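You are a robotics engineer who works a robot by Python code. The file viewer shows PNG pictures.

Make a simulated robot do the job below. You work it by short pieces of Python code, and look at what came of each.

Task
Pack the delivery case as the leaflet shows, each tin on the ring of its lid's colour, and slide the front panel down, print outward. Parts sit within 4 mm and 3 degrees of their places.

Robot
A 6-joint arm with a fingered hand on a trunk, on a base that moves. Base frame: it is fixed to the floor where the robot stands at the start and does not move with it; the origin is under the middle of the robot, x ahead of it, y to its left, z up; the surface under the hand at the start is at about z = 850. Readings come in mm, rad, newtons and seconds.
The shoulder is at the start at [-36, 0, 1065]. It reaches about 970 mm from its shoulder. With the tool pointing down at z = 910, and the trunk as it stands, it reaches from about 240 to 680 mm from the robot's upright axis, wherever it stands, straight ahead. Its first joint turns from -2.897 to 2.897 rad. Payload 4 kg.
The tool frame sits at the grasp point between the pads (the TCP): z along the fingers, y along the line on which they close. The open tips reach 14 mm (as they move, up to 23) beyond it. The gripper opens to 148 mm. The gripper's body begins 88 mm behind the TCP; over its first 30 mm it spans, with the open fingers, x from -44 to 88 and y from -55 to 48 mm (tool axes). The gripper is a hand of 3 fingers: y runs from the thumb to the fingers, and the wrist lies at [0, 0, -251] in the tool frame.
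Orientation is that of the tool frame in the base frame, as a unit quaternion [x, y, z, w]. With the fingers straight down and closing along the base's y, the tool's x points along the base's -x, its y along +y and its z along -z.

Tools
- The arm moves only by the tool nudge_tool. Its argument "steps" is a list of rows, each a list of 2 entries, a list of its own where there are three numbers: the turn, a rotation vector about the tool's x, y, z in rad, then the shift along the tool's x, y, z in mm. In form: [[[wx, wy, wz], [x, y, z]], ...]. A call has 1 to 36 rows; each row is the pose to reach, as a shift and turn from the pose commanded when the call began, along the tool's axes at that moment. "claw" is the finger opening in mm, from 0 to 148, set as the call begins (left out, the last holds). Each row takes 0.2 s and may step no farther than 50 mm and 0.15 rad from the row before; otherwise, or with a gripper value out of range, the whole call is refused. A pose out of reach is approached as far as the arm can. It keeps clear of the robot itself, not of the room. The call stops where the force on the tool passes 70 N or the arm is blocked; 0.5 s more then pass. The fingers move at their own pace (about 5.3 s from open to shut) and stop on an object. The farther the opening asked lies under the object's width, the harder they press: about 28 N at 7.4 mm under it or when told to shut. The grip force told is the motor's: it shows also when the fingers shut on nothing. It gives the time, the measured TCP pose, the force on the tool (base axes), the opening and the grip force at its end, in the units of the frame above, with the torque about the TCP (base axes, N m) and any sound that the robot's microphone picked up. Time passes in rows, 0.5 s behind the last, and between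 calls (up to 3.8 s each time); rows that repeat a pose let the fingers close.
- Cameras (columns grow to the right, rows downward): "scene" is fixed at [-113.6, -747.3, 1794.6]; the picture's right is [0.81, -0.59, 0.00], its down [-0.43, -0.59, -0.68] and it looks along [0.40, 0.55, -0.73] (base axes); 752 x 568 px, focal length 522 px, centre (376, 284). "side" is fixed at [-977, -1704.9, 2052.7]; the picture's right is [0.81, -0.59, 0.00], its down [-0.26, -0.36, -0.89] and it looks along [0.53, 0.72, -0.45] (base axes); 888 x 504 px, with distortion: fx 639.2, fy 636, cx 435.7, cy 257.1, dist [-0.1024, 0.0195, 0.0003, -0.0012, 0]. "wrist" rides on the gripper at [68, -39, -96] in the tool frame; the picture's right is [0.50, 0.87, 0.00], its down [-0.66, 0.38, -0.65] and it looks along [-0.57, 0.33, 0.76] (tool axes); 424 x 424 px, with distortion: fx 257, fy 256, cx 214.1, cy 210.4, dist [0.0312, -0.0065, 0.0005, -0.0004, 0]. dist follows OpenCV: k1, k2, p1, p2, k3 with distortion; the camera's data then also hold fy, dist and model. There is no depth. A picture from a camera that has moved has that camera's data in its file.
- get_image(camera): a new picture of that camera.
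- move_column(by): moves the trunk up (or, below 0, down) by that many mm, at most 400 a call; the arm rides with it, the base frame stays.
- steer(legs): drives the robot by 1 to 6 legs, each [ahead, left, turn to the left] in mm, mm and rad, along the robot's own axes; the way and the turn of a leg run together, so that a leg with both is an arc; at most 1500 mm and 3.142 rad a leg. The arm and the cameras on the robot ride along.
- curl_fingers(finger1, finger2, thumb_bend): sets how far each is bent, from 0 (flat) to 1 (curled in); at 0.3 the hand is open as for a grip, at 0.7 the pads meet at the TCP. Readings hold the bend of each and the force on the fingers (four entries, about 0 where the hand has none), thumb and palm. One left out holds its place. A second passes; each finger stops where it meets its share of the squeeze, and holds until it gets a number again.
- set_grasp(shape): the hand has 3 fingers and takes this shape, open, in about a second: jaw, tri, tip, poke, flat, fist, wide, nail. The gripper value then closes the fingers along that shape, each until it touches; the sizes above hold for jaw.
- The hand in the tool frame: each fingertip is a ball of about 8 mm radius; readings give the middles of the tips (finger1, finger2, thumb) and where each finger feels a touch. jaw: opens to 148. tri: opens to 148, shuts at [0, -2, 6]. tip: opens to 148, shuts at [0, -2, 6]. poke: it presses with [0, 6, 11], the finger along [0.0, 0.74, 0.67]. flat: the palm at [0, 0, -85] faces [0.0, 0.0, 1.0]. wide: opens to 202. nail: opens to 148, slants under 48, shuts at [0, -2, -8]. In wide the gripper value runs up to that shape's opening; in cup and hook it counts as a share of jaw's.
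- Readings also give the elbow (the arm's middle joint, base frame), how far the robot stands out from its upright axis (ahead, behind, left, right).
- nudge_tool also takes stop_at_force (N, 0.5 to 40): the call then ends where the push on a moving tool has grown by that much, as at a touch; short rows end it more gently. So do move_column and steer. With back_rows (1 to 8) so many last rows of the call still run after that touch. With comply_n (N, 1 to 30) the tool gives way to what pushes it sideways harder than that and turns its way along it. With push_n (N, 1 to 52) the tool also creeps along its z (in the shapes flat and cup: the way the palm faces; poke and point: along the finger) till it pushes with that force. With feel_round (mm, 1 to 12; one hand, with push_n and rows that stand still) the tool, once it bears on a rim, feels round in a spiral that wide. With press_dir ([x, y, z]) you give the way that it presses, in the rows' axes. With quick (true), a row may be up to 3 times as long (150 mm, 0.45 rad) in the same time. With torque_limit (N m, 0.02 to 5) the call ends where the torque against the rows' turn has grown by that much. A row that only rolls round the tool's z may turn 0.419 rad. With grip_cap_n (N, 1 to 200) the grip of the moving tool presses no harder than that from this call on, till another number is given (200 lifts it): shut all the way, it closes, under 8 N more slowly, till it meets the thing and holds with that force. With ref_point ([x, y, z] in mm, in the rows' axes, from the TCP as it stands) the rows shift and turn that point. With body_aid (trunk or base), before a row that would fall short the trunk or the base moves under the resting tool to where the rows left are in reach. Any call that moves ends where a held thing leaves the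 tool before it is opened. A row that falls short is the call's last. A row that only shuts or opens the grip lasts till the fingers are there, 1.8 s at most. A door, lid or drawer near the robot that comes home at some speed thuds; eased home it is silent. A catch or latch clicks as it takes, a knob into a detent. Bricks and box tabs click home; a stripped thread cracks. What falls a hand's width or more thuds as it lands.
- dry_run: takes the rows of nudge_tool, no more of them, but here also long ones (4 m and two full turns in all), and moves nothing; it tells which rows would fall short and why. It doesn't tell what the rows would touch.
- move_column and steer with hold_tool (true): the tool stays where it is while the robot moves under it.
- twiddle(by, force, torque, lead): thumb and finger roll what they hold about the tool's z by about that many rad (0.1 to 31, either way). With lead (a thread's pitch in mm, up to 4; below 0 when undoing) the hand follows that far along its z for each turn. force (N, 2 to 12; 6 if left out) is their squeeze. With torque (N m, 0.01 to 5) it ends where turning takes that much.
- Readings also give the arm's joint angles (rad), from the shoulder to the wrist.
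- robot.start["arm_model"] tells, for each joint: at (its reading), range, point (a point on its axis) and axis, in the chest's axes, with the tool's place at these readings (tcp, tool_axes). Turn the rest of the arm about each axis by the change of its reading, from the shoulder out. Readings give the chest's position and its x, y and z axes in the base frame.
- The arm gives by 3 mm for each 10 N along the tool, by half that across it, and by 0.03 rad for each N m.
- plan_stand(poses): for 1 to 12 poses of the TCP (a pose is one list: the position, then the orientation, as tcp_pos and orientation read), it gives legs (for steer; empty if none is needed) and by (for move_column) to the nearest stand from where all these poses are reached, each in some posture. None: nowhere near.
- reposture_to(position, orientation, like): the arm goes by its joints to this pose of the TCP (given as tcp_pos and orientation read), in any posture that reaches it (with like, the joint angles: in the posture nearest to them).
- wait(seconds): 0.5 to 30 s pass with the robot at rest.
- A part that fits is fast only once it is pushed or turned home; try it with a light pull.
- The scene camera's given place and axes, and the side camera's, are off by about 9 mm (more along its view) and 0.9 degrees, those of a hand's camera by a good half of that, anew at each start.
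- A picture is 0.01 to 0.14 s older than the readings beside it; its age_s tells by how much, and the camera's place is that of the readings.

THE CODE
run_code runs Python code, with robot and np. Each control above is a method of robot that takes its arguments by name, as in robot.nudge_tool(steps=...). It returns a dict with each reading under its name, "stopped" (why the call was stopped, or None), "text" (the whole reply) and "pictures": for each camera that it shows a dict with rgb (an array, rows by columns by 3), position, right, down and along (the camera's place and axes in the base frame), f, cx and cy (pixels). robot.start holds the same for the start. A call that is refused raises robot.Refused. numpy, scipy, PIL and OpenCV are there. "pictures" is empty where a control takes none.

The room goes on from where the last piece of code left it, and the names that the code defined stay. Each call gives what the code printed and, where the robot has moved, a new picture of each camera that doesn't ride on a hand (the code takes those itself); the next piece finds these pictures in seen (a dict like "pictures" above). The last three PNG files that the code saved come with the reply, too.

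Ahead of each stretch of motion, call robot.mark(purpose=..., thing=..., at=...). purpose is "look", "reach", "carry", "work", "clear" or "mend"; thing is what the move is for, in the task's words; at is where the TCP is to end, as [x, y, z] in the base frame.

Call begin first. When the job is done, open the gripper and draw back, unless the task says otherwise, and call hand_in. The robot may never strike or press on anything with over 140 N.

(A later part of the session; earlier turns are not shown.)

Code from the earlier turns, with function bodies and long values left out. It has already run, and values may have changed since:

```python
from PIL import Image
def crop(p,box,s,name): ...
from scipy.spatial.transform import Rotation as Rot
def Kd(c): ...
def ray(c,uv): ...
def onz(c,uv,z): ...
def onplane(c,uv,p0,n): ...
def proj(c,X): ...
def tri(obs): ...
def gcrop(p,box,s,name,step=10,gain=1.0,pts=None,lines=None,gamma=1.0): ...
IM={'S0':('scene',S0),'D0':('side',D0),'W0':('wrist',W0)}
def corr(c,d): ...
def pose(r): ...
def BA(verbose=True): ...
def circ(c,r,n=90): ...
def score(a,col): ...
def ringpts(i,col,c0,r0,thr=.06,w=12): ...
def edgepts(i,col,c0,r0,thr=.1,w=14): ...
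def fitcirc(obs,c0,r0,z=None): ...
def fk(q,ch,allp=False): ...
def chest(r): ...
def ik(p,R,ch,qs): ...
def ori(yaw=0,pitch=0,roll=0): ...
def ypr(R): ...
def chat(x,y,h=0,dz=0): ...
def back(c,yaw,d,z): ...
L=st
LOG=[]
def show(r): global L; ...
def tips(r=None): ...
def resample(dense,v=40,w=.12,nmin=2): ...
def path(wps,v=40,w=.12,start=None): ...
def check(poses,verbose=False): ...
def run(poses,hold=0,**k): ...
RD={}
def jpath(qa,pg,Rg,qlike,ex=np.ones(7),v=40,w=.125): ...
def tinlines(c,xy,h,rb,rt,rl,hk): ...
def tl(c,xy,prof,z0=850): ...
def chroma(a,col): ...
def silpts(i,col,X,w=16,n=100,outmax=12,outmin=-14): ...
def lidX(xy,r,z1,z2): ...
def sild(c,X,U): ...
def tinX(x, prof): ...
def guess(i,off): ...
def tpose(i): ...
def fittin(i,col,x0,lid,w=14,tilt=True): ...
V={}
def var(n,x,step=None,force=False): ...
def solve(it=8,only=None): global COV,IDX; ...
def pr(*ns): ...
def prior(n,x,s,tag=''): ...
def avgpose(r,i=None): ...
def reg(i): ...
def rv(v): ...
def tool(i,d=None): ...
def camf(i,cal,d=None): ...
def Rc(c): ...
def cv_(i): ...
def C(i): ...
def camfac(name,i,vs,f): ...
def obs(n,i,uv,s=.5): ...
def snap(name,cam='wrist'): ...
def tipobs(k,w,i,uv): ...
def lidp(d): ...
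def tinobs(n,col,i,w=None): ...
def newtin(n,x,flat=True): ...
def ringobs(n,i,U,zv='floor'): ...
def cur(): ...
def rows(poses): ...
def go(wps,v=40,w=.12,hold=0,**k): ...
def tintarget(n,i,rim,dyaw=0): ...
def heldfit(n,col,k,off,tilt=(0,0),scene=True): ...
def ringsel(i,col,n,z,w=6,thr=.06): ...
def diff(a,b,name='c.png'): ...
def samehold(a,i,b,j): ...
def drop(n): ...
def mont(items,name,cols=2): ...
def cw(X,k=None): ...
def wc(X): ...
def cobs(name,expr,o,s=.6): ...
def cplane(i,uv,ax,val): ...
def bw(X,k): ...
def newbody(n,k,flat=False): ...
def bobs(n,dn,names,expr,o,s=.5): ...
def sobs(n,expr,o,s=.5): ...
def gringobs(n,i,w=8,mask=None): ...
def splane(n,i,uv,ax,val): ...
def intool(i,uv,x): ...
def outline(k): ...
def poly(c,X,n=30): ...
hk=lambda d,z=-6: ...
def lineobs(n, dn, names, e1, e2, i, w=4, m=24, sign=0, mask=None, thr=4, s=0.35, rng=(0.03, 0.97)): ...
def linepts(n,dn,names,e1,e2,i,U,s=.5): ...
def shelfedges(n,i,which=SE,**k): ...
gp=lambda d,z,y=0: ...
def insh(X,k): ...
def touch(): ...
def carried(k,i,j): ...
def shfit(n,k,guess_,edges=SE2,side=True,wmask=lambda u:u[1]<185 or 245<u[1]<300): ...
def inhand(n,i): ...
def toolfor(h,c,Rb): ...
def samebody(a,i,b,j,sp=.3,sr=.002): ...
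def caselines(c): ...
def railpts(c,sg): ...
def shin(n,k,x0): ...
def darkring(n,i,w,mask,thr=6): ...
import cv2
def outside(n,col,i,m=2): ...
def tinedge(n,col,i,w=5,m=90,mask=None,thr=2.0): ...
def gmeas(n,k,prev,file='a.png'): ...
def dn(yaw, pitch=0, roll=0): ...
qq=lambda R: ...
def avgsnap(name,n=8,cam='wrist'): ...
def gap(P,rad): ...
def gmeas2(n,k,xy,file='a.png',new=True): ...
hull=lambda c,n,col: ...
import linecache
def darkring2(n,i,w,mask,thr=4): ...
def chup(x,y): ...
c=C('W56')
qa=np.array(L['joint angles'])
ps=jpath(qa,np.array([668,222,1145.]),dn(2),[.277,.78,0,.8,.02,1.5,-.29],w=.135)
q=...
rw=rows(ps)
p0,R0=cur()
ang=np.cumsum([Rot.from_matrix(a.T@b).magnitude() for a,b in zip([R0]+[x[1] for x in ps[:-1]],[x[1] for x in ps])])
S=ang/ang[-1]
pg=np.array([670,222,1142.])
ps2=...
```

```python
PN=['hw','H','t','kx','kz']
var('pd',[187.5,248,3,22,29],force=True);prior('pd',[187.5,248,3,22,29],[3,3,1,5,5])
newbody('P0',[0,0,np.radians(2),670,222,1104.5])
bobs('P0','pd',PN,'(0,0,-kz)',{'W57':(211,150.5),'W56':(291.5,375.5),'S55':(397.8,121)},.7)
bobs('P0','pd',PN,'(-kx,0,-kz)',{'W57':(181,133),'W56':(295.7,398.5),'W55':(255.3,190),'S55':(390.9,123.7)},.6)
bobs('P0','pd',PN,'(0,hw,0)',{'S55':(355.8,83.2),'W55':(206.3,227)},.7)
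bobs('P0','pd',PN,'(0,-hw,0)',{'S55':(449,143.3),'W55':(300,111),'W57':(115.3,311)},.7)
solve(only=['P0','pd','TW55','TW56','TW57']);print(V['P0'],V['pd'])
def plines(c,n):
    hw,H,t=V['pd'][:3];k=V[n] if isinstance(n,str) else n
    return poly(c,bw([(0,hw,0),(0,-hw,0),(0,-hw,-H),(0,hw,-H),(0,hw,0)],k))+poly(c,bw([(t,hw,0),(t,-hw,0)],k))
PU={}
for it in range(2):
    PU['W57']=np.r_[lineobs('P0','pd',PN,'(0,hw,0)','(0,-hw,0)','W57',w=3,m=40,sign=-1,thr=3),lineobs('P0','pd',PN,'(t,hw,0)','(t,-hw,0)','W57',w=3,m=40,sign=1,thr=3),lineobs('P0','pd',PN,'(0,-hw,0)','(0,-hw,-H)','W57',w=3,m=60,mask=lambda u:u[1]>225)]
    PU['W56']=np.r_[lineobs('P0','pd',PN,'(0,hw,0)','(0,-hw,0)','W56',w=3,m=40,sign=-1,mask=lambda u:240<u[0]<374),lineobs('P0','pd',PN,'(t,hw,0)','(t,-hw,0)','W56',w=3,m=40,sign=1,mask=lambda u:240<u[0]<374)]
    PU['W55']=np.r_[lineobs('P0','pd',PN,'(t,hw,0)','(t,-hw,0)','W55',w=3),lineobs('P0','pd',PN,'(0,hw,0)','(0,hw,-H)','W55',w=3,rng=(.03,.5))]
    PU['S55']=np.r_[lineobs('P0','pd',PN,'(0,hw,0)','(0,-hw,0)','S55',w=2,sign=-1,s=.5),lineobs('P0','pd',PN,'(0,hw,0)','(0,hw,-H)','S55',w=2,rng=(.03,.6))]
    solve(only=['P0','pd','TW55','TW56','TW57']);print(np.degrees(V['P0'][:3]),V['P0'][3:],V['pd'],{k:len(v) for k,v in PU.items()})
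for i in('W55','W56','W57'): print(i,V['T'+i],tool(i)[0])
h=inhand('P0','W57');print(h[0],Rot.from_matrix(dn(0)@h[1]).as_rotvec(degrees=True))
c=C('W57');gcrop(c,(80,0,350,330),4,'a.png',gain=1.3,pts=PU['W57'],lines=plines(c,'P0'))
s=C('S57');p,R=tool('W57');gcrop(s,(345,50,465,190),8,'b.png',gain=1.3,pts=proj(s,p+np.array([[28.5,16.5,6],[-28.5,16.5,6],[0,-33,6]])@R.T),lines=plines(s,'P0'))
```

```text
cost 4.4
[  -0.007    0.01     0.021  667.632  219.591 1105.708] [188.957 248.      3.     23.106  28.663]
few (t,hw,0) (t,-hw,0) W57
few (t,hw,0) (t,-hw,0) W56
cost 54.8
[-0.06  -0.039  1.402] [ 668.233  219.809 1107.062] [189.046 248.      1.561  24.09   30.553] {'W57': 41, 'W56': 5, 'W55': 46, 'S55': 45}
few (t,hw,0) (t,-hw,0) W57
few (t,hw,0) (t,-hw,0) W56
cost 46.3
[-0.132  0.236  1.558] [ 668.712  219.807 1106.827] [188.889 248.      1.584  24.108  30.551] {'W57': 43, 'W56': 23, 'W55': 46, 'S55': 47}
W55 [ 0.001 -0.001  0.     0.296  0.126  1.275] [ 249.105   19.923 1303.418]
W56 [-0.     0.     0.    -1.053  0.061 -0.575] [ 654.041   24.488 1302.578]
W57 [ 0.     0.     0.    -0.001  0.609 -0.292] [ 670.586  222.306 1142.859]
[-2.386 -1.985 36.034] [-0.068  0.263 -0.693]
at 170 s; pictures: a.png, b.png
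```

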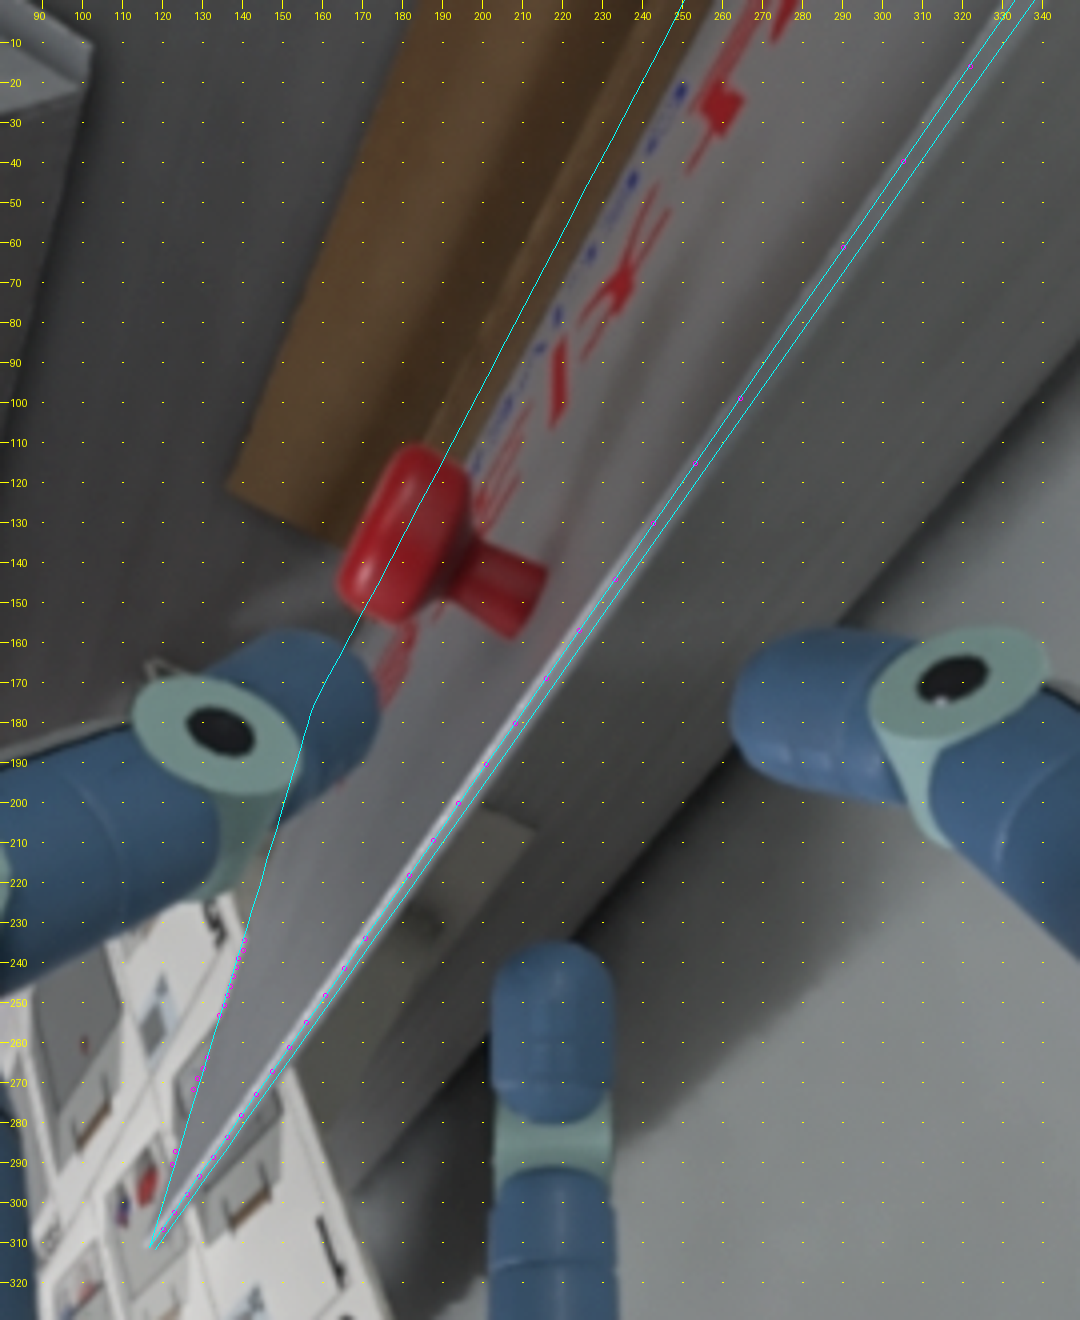

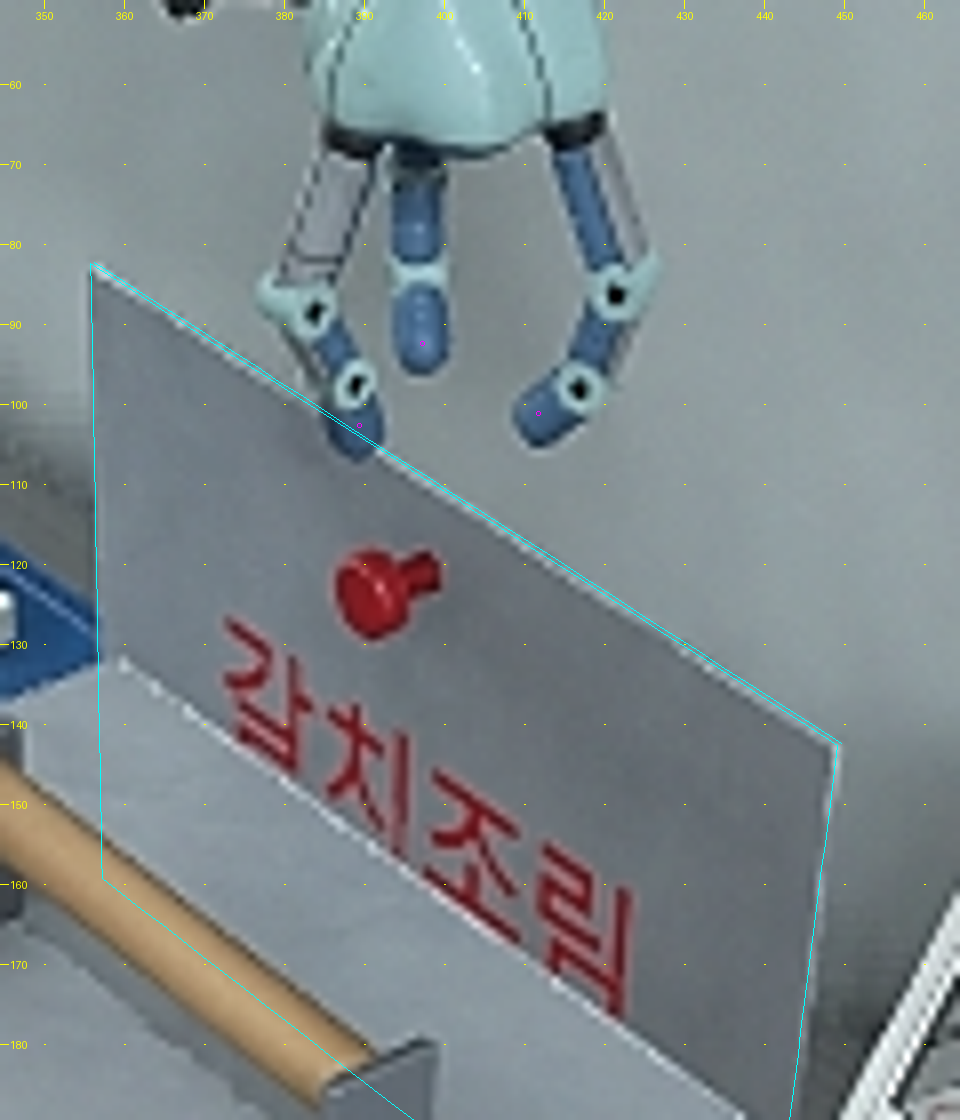

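```python
V['pd'][2]=3;V['P0'][3]-=1.2
for it in range(2):
    PU['W57']=np.r_[lineobs('P0','pd',PN,'(0,hw,0)','(0,-hw,0)','W57',w=3,m=40,sign=1,thr=3),lineobs('P0','pd',PN,'(t,hw,0)','(t,-hw,0)','W57',w=2,m=40,sign=-1,thr=3),lineobs('P0','pd',PN,'(0,-hw,0)','(0,-hw,-H)','W57',w=3,m=60,mask=lambda u:u[1]>225)]
    PU['W56']=np.r_[lineobs('P0','pd',PN,'(0,hw,0)','(0,-hw,0)','W56',w=3,m=40,sign=1,mask=lambda u:240<u[0]<374),lineobs('P0','pd',PN,'(t,hw,0)','(t,-hw,0)','W56',w=3,m=40,sign=-1,mask=lambda u:240<u[0]<374)]
    PU['W55']=np.r_[lineobs('P0','pd',PN,'(t,hw,0)','(t,-hw,0)','W55',w=3),lineobs('P0','pd',PN,'(0,hw,0)','(0,hw,-H)','W55',w=3,rng=(.03,.5))]
    PU['S55']=np.r_[lineobs('P0','pd',PN,'(0,hw,0)','(0,-hw,0)','S55',w=2,sign=1,s=.6),lineobs('P0','pd',PN,'(t,hw,0)','(t,-hw,0)','S55',w=2,sign=-1,s=.6),lineobs('P0','pd',PN,'(0,hw,0)','(0,hw,-H)','S55',w=2,rng=(.03,.6))]
    solve(only=['P0','pd','TW55','TW56','TW57']);print(np.degrees(V['P0'][:3]),V['P0'][3:],V['pd'],{k:len(v) for k,v in PU.items()})
for i in('W55','W56','W57'): print(i,V['T'+i],tool(i)[0])
h=inhand('P0','W57');print(h[0],Rot.from_matrix(dn(0)@h[1]).as_rotvec(degrees=True))
c=C('W57');gcrop(c,(80,0,350,330),4,'a.png',gain=1.3,pts=PU['W57'],lines=plines(c,'P0'))
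k=V['P0'];nn=rv(k[:3])[:,0]
for uv in[(205,97),(240,30)]: print('block top at panel',onplane(c,uv,k[3:],nn))
print(onplane(C('W56'),(340,409.5),k[3:],nn))
```

```text
cost 29.7
[-0.173 -0.754  1.41 ] [ 667.171  219.86  1105.552] [189.133 248.      3.647  23.484  28.396] {'W57': 55, 'W56': 40, 'W55': 46, 'S55': 70}
cost 23.5
[-0.202 -0.7    1.415] [ 667.15   219.853 1105.527] [189.129 248.      3.776  23.432  28.354] {'W57': 66, 'W56': 48, 'W55': 46, 'S55': 71}
W55 [ 0.    -0.001  0.     0.069  0.15   0.836] [ 248.878   19.947 1302.979]
W56 [ 0.     0.     0.    -0.083  0.051 -0.01 ] [ 655.011   24.477 1303.143]
W57 [ 0.     0.     0.    -0.597  0.33  -0.618] [ 669.99   222.027 1142.532]
[-2.024 -2.936 37.007] [-0.159 -0.675 -0.827]
block top at panel [670.412 194.213 889.803]
block top at panel [668.57  274.214 878.643]
[667.619 304.232 895.696]
at 170 s; pictures: a.png
```

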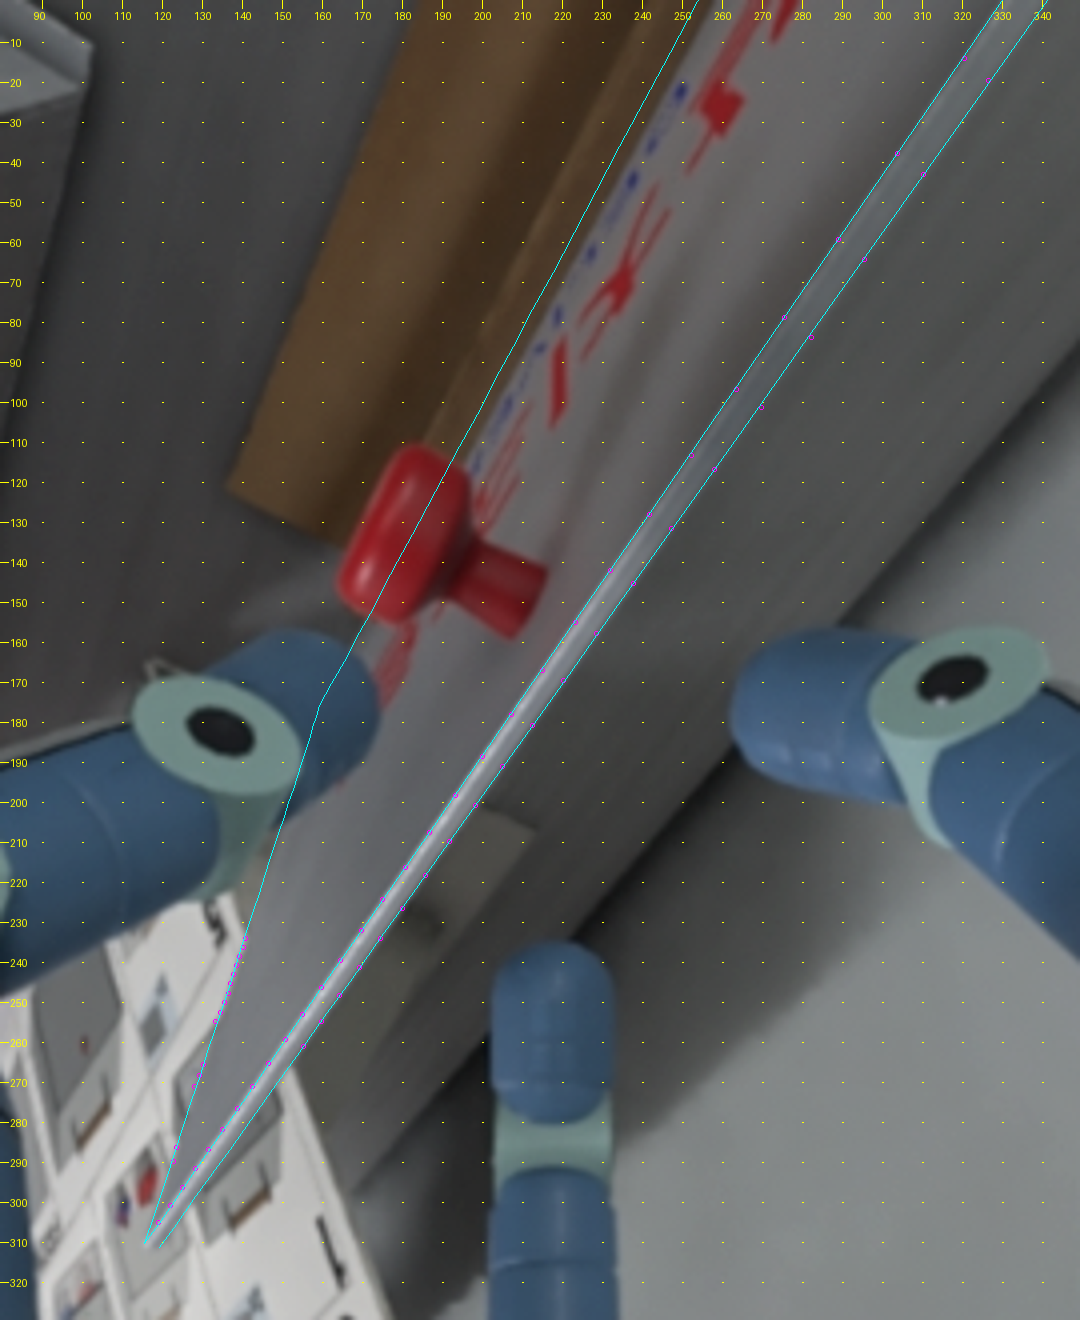

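```python
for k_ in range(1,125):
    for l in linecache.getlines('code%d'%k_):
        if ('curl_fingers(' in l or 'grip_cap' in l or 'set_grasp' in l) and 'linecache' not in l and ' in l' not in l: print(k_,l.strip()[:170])
for i in(41,42,43,44): print(LOG[i]['t'],LOG[i]['bend'],LOG[i]['finger forces'],LOG[i].get('touch'),LOG[i]['wrist_force'])
```

```text
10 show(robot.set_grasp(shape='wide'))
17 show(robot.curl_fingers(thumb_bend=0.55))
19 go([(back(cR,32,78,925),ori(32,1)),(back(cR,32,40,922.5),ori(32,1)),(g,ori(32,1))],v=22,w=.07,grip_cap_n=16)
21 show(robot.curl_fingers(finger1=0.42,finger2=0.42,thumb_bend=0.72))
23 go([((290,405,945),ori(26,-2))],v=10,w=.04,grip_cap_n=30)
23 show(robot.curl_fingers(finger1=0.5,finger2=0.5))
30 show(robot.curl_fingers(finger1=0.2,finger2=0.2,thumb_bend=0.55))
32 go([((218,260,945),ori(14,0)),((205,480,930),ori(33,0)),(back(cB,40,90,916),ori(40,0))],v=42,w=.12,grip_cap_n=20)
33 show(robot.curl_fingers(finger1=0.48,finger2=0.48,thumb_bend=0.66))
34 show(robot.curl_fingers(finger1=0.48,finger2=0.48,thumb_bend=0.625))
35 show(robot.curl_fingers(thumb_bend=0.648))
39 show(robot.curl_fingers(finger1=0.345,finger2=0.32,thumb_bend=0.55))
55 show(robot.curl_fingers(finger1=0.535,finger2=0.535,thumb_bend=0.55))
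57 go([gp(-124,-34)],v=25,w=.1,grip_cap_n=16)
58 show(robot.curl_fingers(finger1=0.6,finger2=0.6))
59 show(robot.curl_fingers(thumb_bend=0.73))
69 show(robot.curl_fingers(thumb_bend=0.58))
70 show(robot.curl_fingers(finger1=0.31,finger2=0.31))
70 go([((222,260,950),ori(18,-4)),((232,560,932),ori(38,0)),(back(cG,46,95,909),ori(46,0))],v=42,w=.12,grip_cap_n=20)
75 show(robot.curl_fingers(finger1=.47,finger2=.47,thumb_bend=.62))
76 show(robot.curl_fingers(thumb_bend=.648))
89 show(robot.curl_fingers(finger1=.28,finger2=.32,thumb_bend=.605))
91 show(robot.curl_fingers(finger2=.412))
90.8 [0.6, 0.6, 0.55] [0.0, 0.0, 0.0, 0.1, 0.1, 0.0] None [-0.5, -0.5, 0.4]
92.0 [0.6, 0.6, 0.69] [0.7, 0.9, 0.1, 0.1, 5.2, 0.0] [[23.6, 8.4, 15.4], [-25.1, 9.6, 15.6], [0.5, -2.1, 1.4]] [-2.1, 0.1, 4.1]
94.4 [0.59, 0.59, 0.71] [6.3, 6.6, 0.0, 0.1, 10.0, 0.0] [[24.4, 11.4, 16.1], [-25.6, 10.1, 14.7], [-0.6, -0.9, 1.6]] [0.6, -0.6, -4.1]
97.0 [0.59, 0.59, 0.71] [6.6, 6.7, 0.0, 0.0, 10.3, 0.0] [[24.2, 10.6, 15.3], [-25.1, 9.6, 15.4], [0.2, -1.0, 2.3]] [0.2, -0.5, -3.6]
at 170 s; pictures: none, as the robot has not moved
```

```python
k=V['P0'];Rk=rv(k[:3]);zk=k[5]-V['pd'][4]
c=C('W57')
for nm,uv in(('rear',(196,117.5)),('rear',(180.5,155)),('front',(178,113)),('front',(164,144)),('stem',(216,141.5)),('stem',(207,159)),('neck',(200,134.5)),('neck',(191.5,149))):
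    print(nm,np.round(Rk.T@(onz(c,uv,zk)-k[3:]),1))
th=np.linspace(0,2*np.pi,60)
KL=[proj(c,bw(np.stack([x+0*th,r*np.cos(th),-V['pd'][4]+r*np.sin(th)],1),k)) for x,r in((0,6.3),(-13,5.5),(-18,13.8),(-27,13.8))]
gcrop(c,(130,90,260,200),8,'b.png',gain=1.5,lines=KL)
```

```text
rear [-19.9  14.2 -28.1]
rear [-16.8 -14.2 -28.2]
front [-30.7  11.  -27.9]
front [-29.8 -12.5 -28. ]
stem [ -1.    6.9 -28.3]
stem [  0.4  -7.5 -28.4]
neck [-12.4   5.7 -28.2]
neck [-12.4  -6.3 -28.2]
at 170 s; pictures: b.png
```

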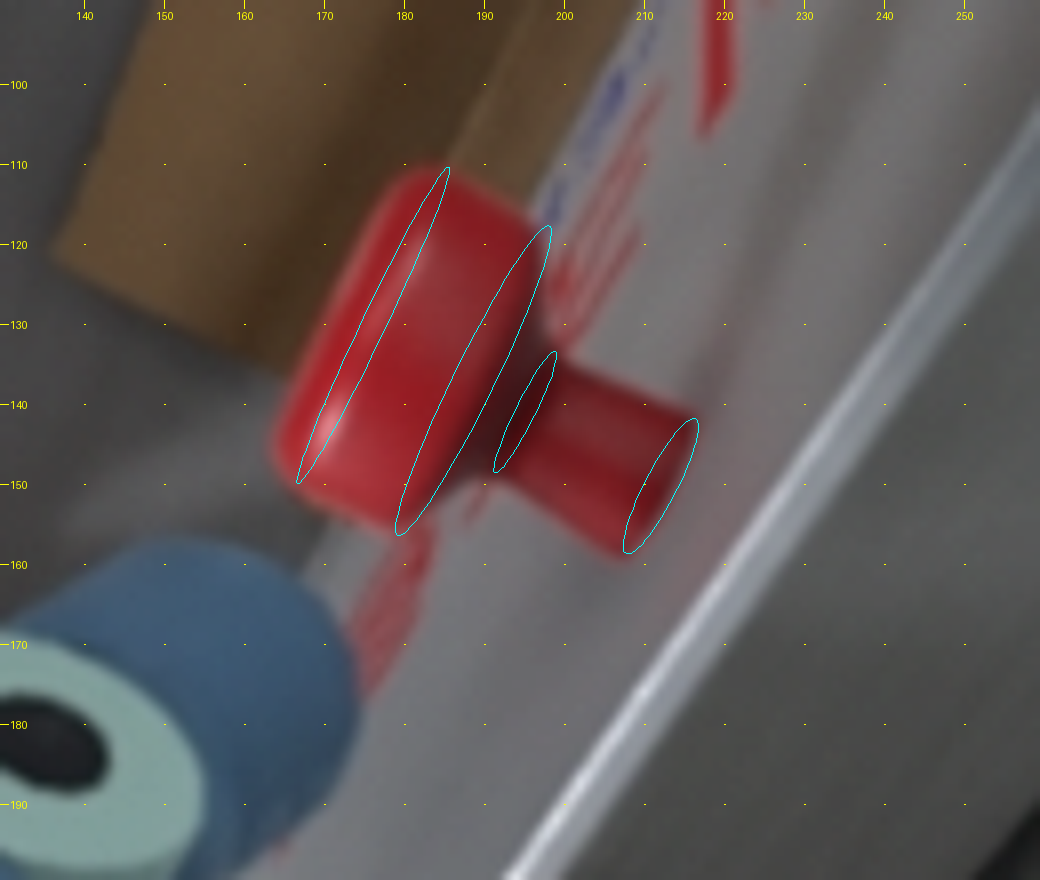

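```python
p,R=cur()
k=V['P0'];mid=bw([V['pd'][2]/2,0,0],k);Rg=dn(1.42)
tg=mid+Rg@np.array([0,-3.3,0])+[0,0,-2.5];print(tg)
dlt=tg-p;dR=R.T@Rg
show(robot.curl_fingers(thumb_bend=.69))
ps=[(p+dlt*np.array([min(1,s*2.5),min(1,s*2.5),s]),R@Rot.from_rotvec(Rot.from_matrix(dR).as_rotvec()*min(1,s*2.5)).as_matrix()) for s in(.1,.28,.48,.66,.81,.93,1)]
rw=[[Rot.from_matrix(R.T@b).as_rotvec().tolist(),(R.T@(a-p)).tolist()] for a,b in ps]
if -13<L['fingertips'][2][1]<-7: show(robot.nudge_tool(steps=rw,grip_cap_n=22))
snap('W58');snap('S58','scene')
c=C('W58');gcrop(c,(0,0,424,424),3,'a.png',step=20,gain=1.3,lines=plines(c,'P0'))
s=C('S58');gcrop(s,(345,50,465,190),8,'b.png',gain=1.3)
```

```text
[ 665.739  219.818 1103.05 ]
t 170.6 stop None p [ 669.9  221.3 1142.8] ypr [-177.89   90.      0.  ] F [0.8, 0.4, -0.7] T [0.01, -0.01, 0.01]
 gap 24.4 ff 0.0 fingers bend [0.56, 0.57, 0.69] forces [0.0, 0.0, 0.1, 0.0, 0.1, 0.0] tips [[27.2, 17.2, 6.2], [-29.0, 15.8, 5.5], [-0.5, -11.7, 5.3]]
 q [0.279, 0.794, 0.0, 0.766, 0.021, 1.506, -0.305] base [40.8, 387.2, 0.01] chest [5.1, 390.6, 1167.1]
  {'mean force': [-0.02, -0.12, -0.23]}
t 172.3 stop None p [ 665.8  219.7 1103.6] ypr [-178.7   90.     0. ] F [0.9, -0.7, -0.9] T [0.01, 0.01, -0.02]
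 gap 24.1 ff 0.1 fingers bend [0.56, 0.57, 0.69] forces [0.0, 0.0, 0.0, 0.0, 0.0, 0.0] tips [[27.2, 17.2, 6.2], [-29.0, 15.8, 5.5], [0.2, -10.3, 5.6]]
 q [0.283, 0.78, 0.0, 0.908, 0.023, 1.381, -0.298] base [40.8, 387.2, 0.01] chest [5.1, 390.6, 1167.1]
  {"joints allow a turn about the tool's z of": [3.316, -2.618]}
at 172 s; pictures: scene, side, a.png, b.png
```

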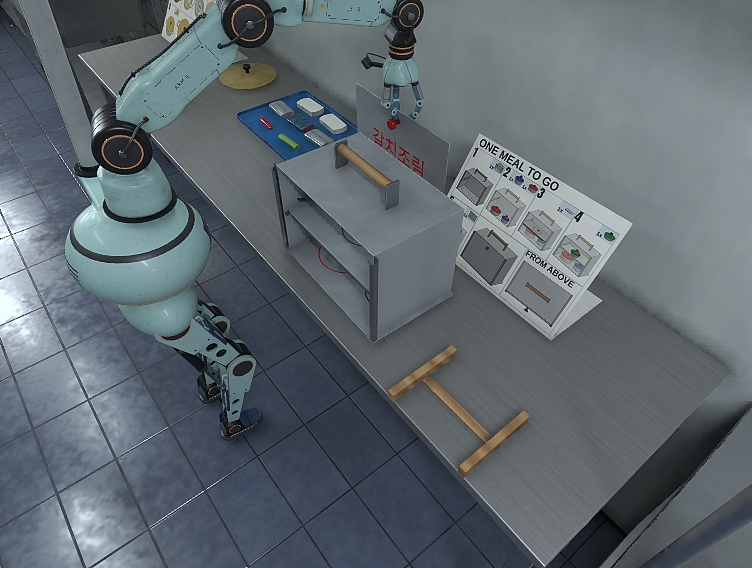

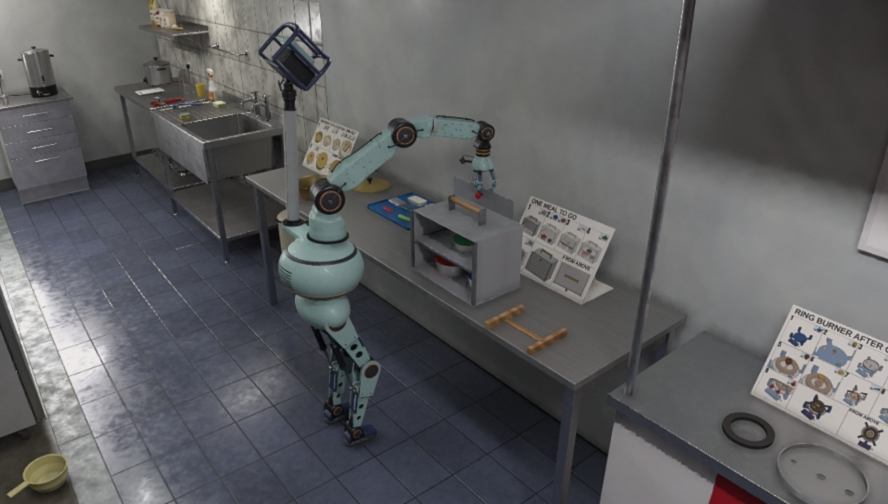

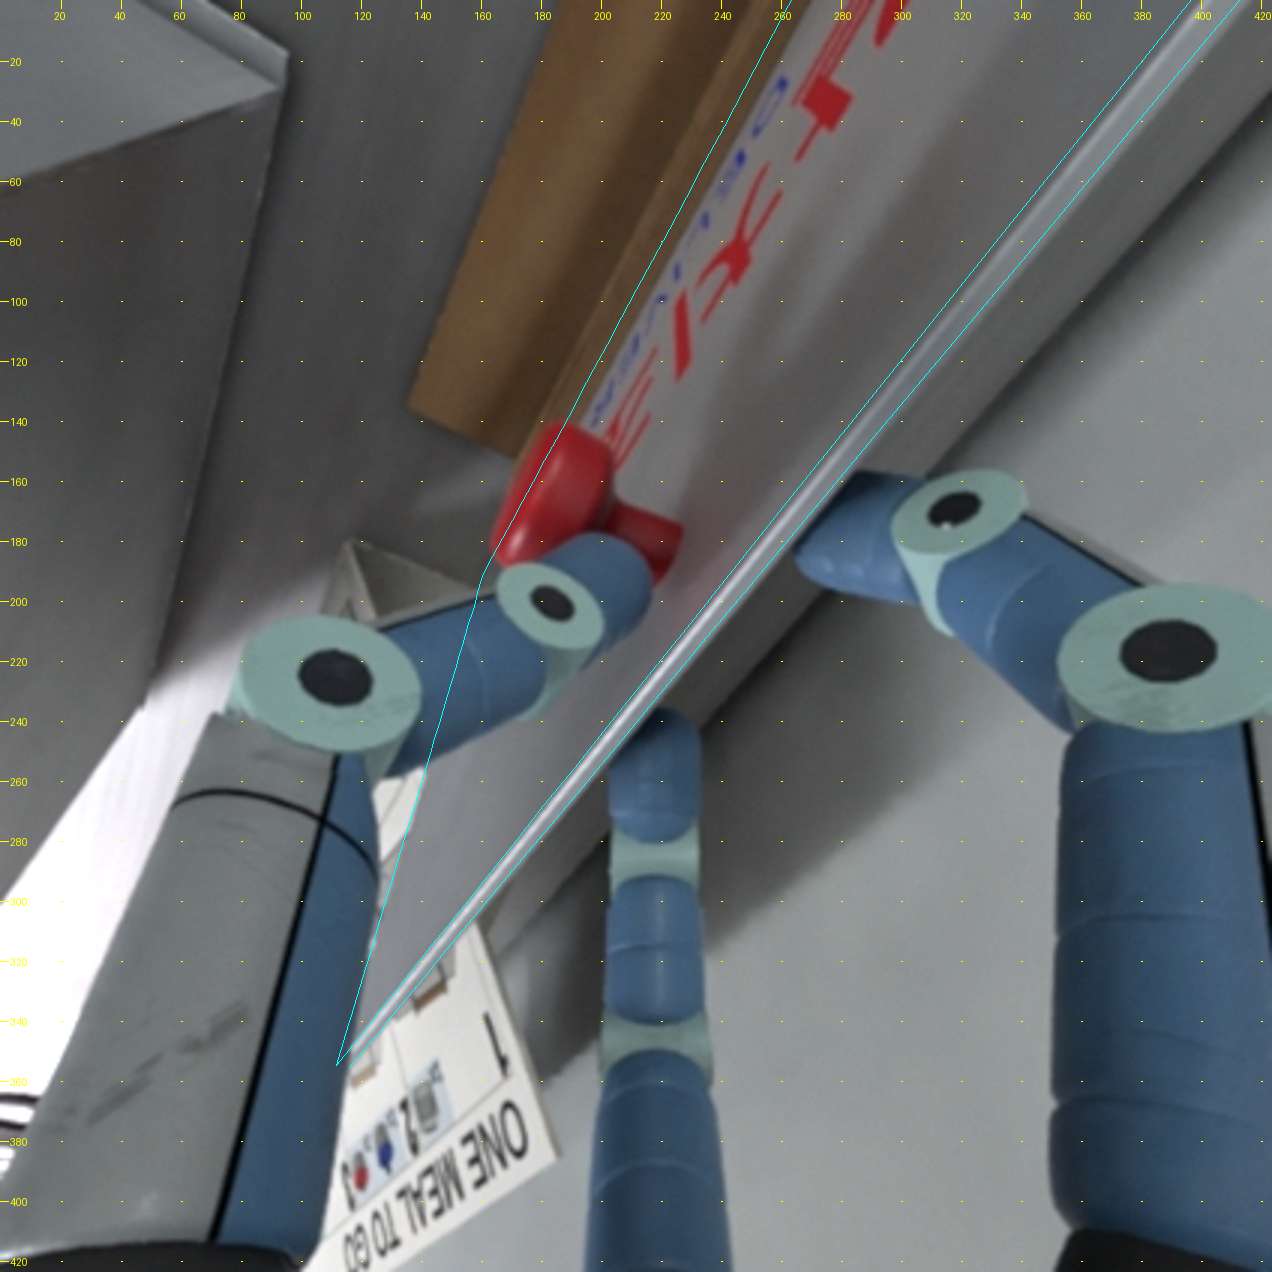

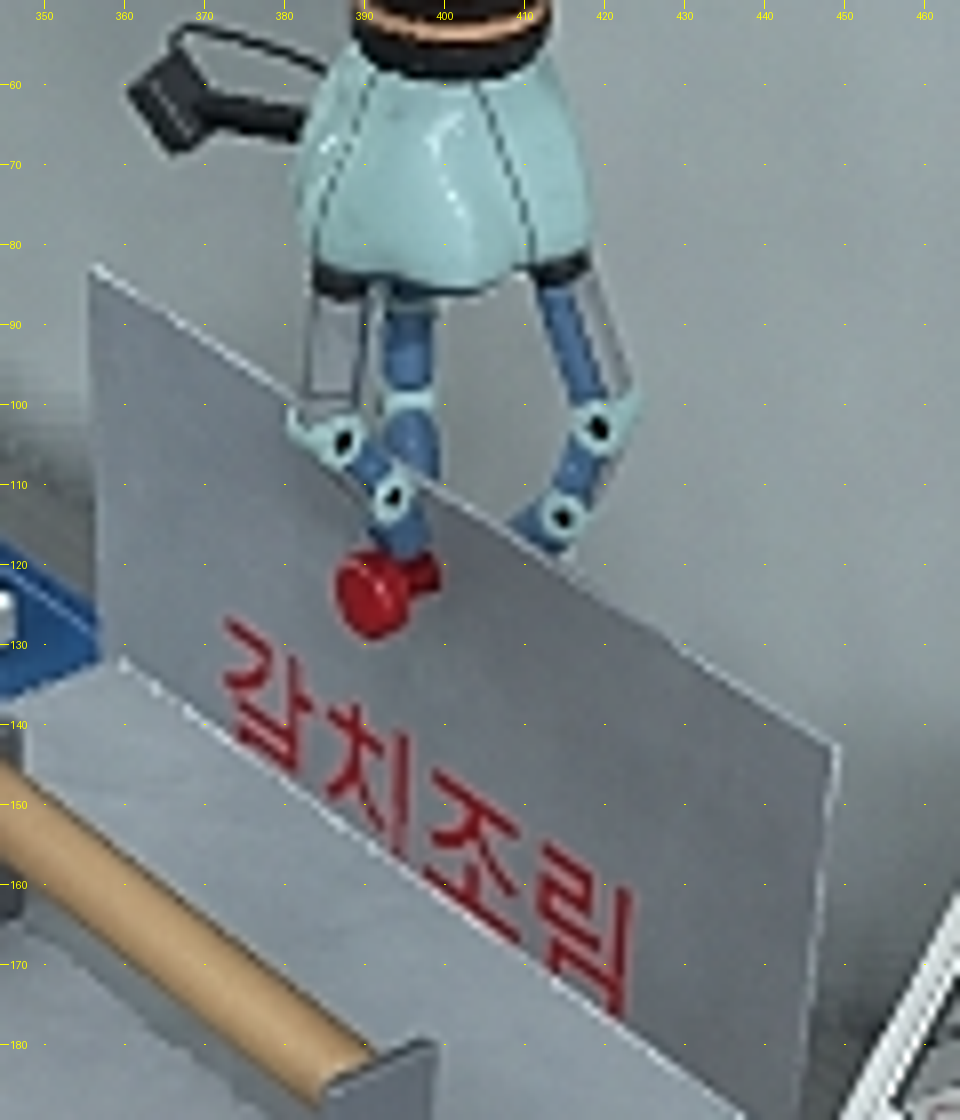

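```python
show(robot.curl_fingers(finger1=.64,finger2=.64,thumb_bend=.74))
```

```text
t 173.6 stop None p [ 665.6  219.1 1103.8] ypr [-178.7   90.     0. ] F [0.6, 0.5, 1.7] T [0.04, -0.06, -0.01]
 gap 9.4 ff 8.7 fingers bend [0.61, 0.6, 0.7] forces [5.3, 3.2, 0.0, 0.0, 8.4, 0.0] tips [[19.8, 13.3, 8.3], [-21.2, 13.9, 7.8], [0.0, -2.5, 4.1]]
 q [0.283, 0.778, 0.0, 0.909, 0.023, 1.379, -0.298] base [40.8, 387.2, 0.01] chest [5.0, 390.6, 1167.2]
  {'mean force': [-0.07, -0.16, 0.33], 'touch': [[19.3, 7.1, 8.0], [-20.5, 8.4, 9.3], [0.1, 3.0, 4.0]]}
at 174 s; pictures: scene, side
```

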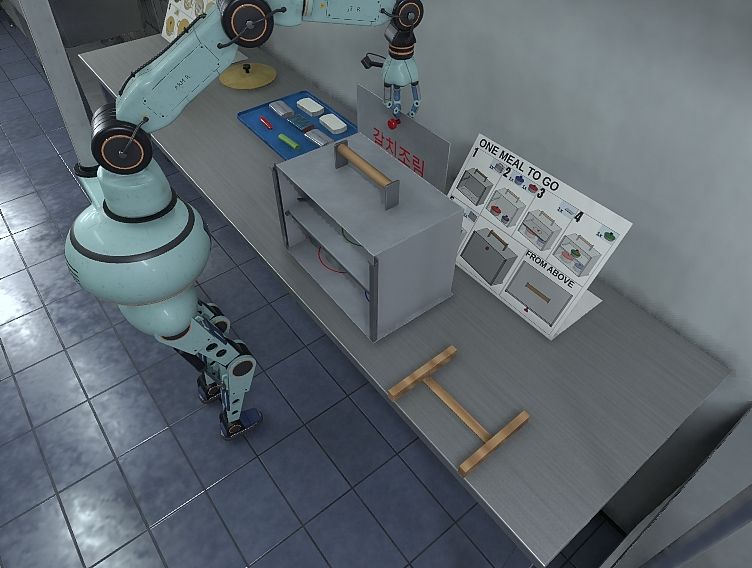

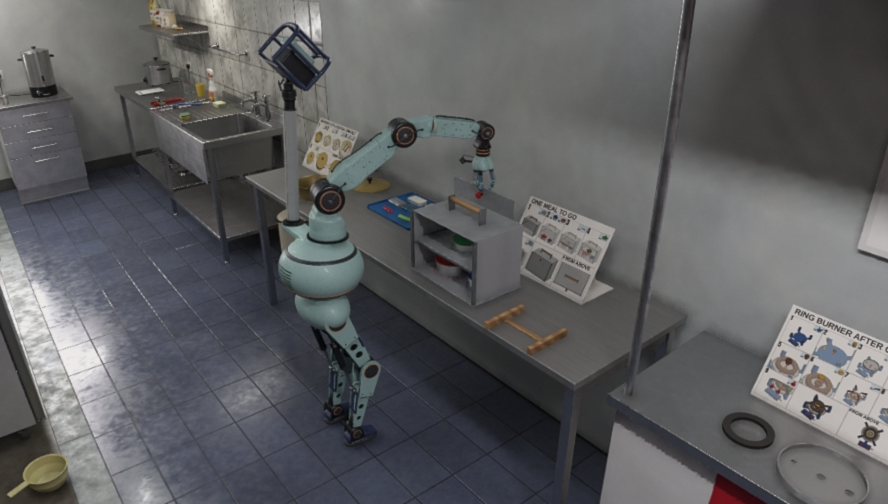

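```python
snap('W59');snap('S59','scene')
c=C('W59');gcrop(c,(0,0,424,424),3,'a.png',step=20,gain=1.3,lines=plines(c,'P0'))
s=C('S59');gcrop(s,(345,50,465,190),8,'b.png',gain=1.3,lines=plines(s,'P0'))
print(robot.get_image(camera='wrist')['text'])
```

```text
taken
at 174 s; pictures: a.png, b.png
```

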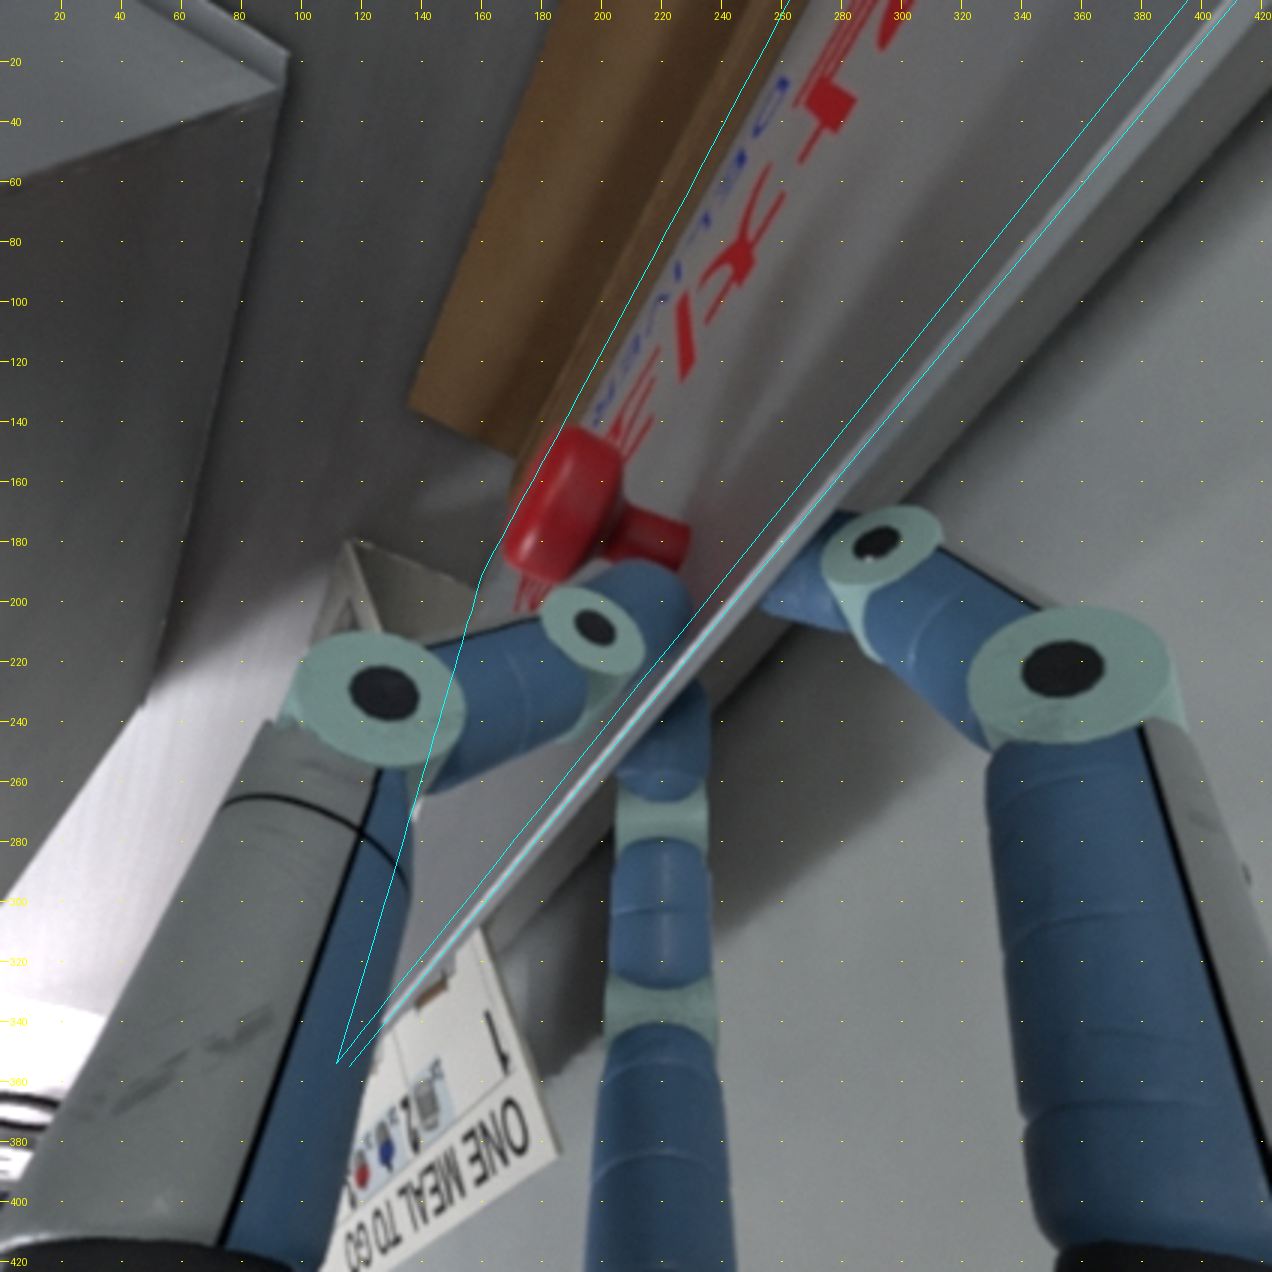

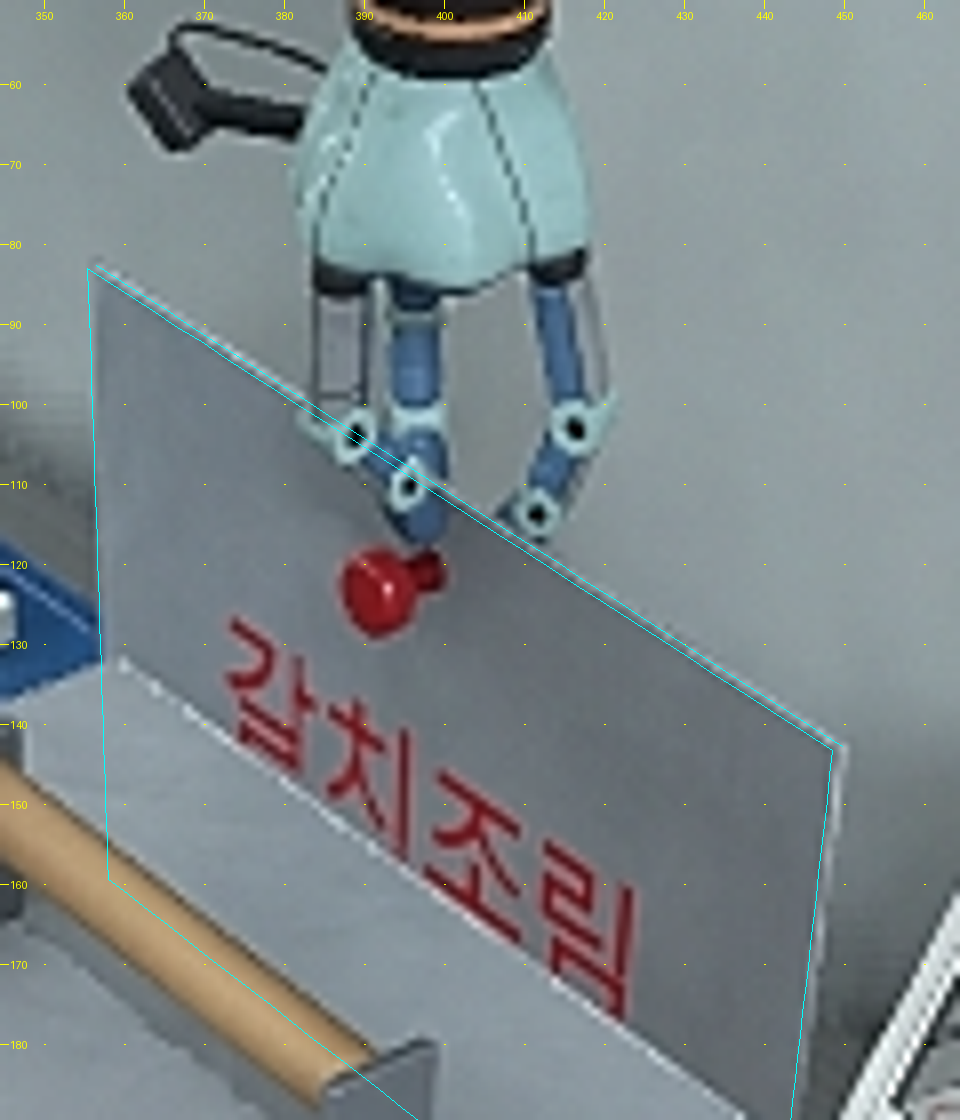

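```python
robot.mark(purpose='carry',thing='front panel',at=[289.,5.,1128.])
p,R=cur()
run([(p+[-.3*k/5,0,k],R) for k in(3,8,14,19,22)])
snap('W60');snap('S60','scene')
```

```text
t 175.0 stop None p [ 664.3  219.6 1124.2] ypr [-178.7   90.     0. ] F [1.0, -0.2, -2.8] T [0.0, -0.01, 0.01]
 gap 9.8 ff 7.7 fingers bend [0.61, 0.6, 0.7] forces [4.4, 3.1, 0.1, 0.0, 7.3, 0.0] tips [[19.8, 13.3, 8.3], [-21.7, 14.2, 9.0], [0.0, -2.5, 4.1]]
 q [0.284, 0.768, 0.0, 0.869, 0.023, 1.431, -0.298] base [40.8, 387.2, 0.01] chest [5.4, 390.5, 1167.1]
  {'touch': [[19.2, 7.1, 7.4], [-22.3, 7.9, 9.0], [-0.6, 3.0, 3.6]], "joints allow a turn about the tool's z of": [3.316, -2.618]}
at 175 s; pictures: scene, side
```

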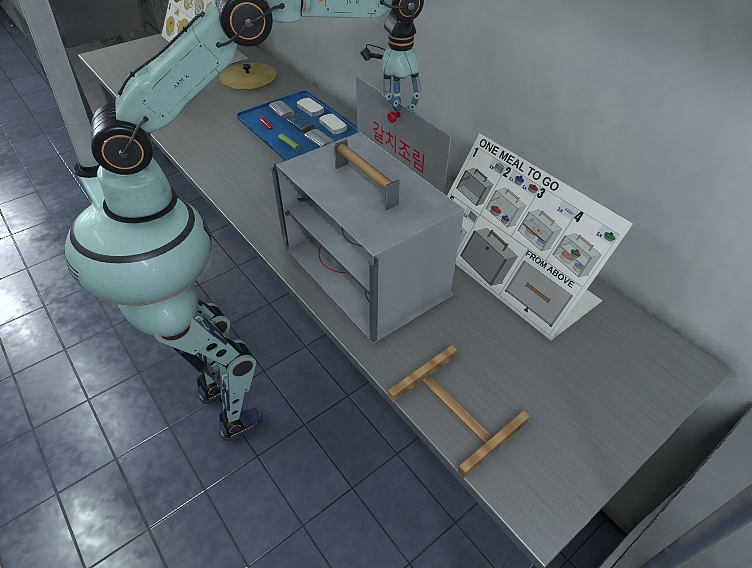

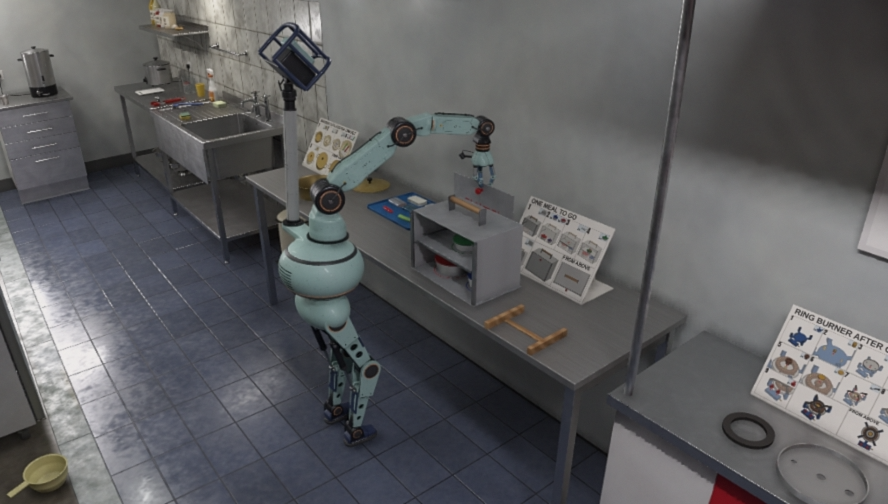

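```python
snap('W61');snap('S61','scene')
ims=[np.array(Image.fromarray(IM[i][1]['rgb'][120:280,150:310]).resize((480,480),Image.BICUBIC)) for i in('W59','W60','W61')]
Image.fromarray(np.clip(np.hstack(ims)*1.4,0,255).astype(np.uint8)).save('a.png')
def knobc(i):
    a=IM[i][1]['rgb'].astype(float);m=((a[...,0]>1.9*a[...,1])&(a[...,0]>50)).astype(np.uint8);m=cv2.morphologyEx(m,cv2.MORPH_OPEN,np.ones((7,7)))
    n,lab,st_,ce=cv2.connectedComponentsWithStats(m);k=1+st_[1:,4].argmax();return np.round(ce[k],2),st_[k,4]
for i in('W58','W59','W60','W61'): print(i,knobc(i),RD[i]['t'])
s=C('S61');gcrop(s,(345,40,465,190),8,'b.png',gain=1.3,lines=plines(s,carried(V['P0']+[0,0,0,2.5,0,0],'W59','W61')))
```

```text
W58 (array([185.84, 162.02]), np.int32(1107)) 172.3
W59 (array([187.98, 166.47]), np.int32(1282)) 173.6
W60 (array([188.51, 165.77]), np.int32(1247)) 175.0
W61 (array([188.7 , 165.68]), np.int32(1245)) 175.0
at 175 s; pictures: a.png, b.png
```

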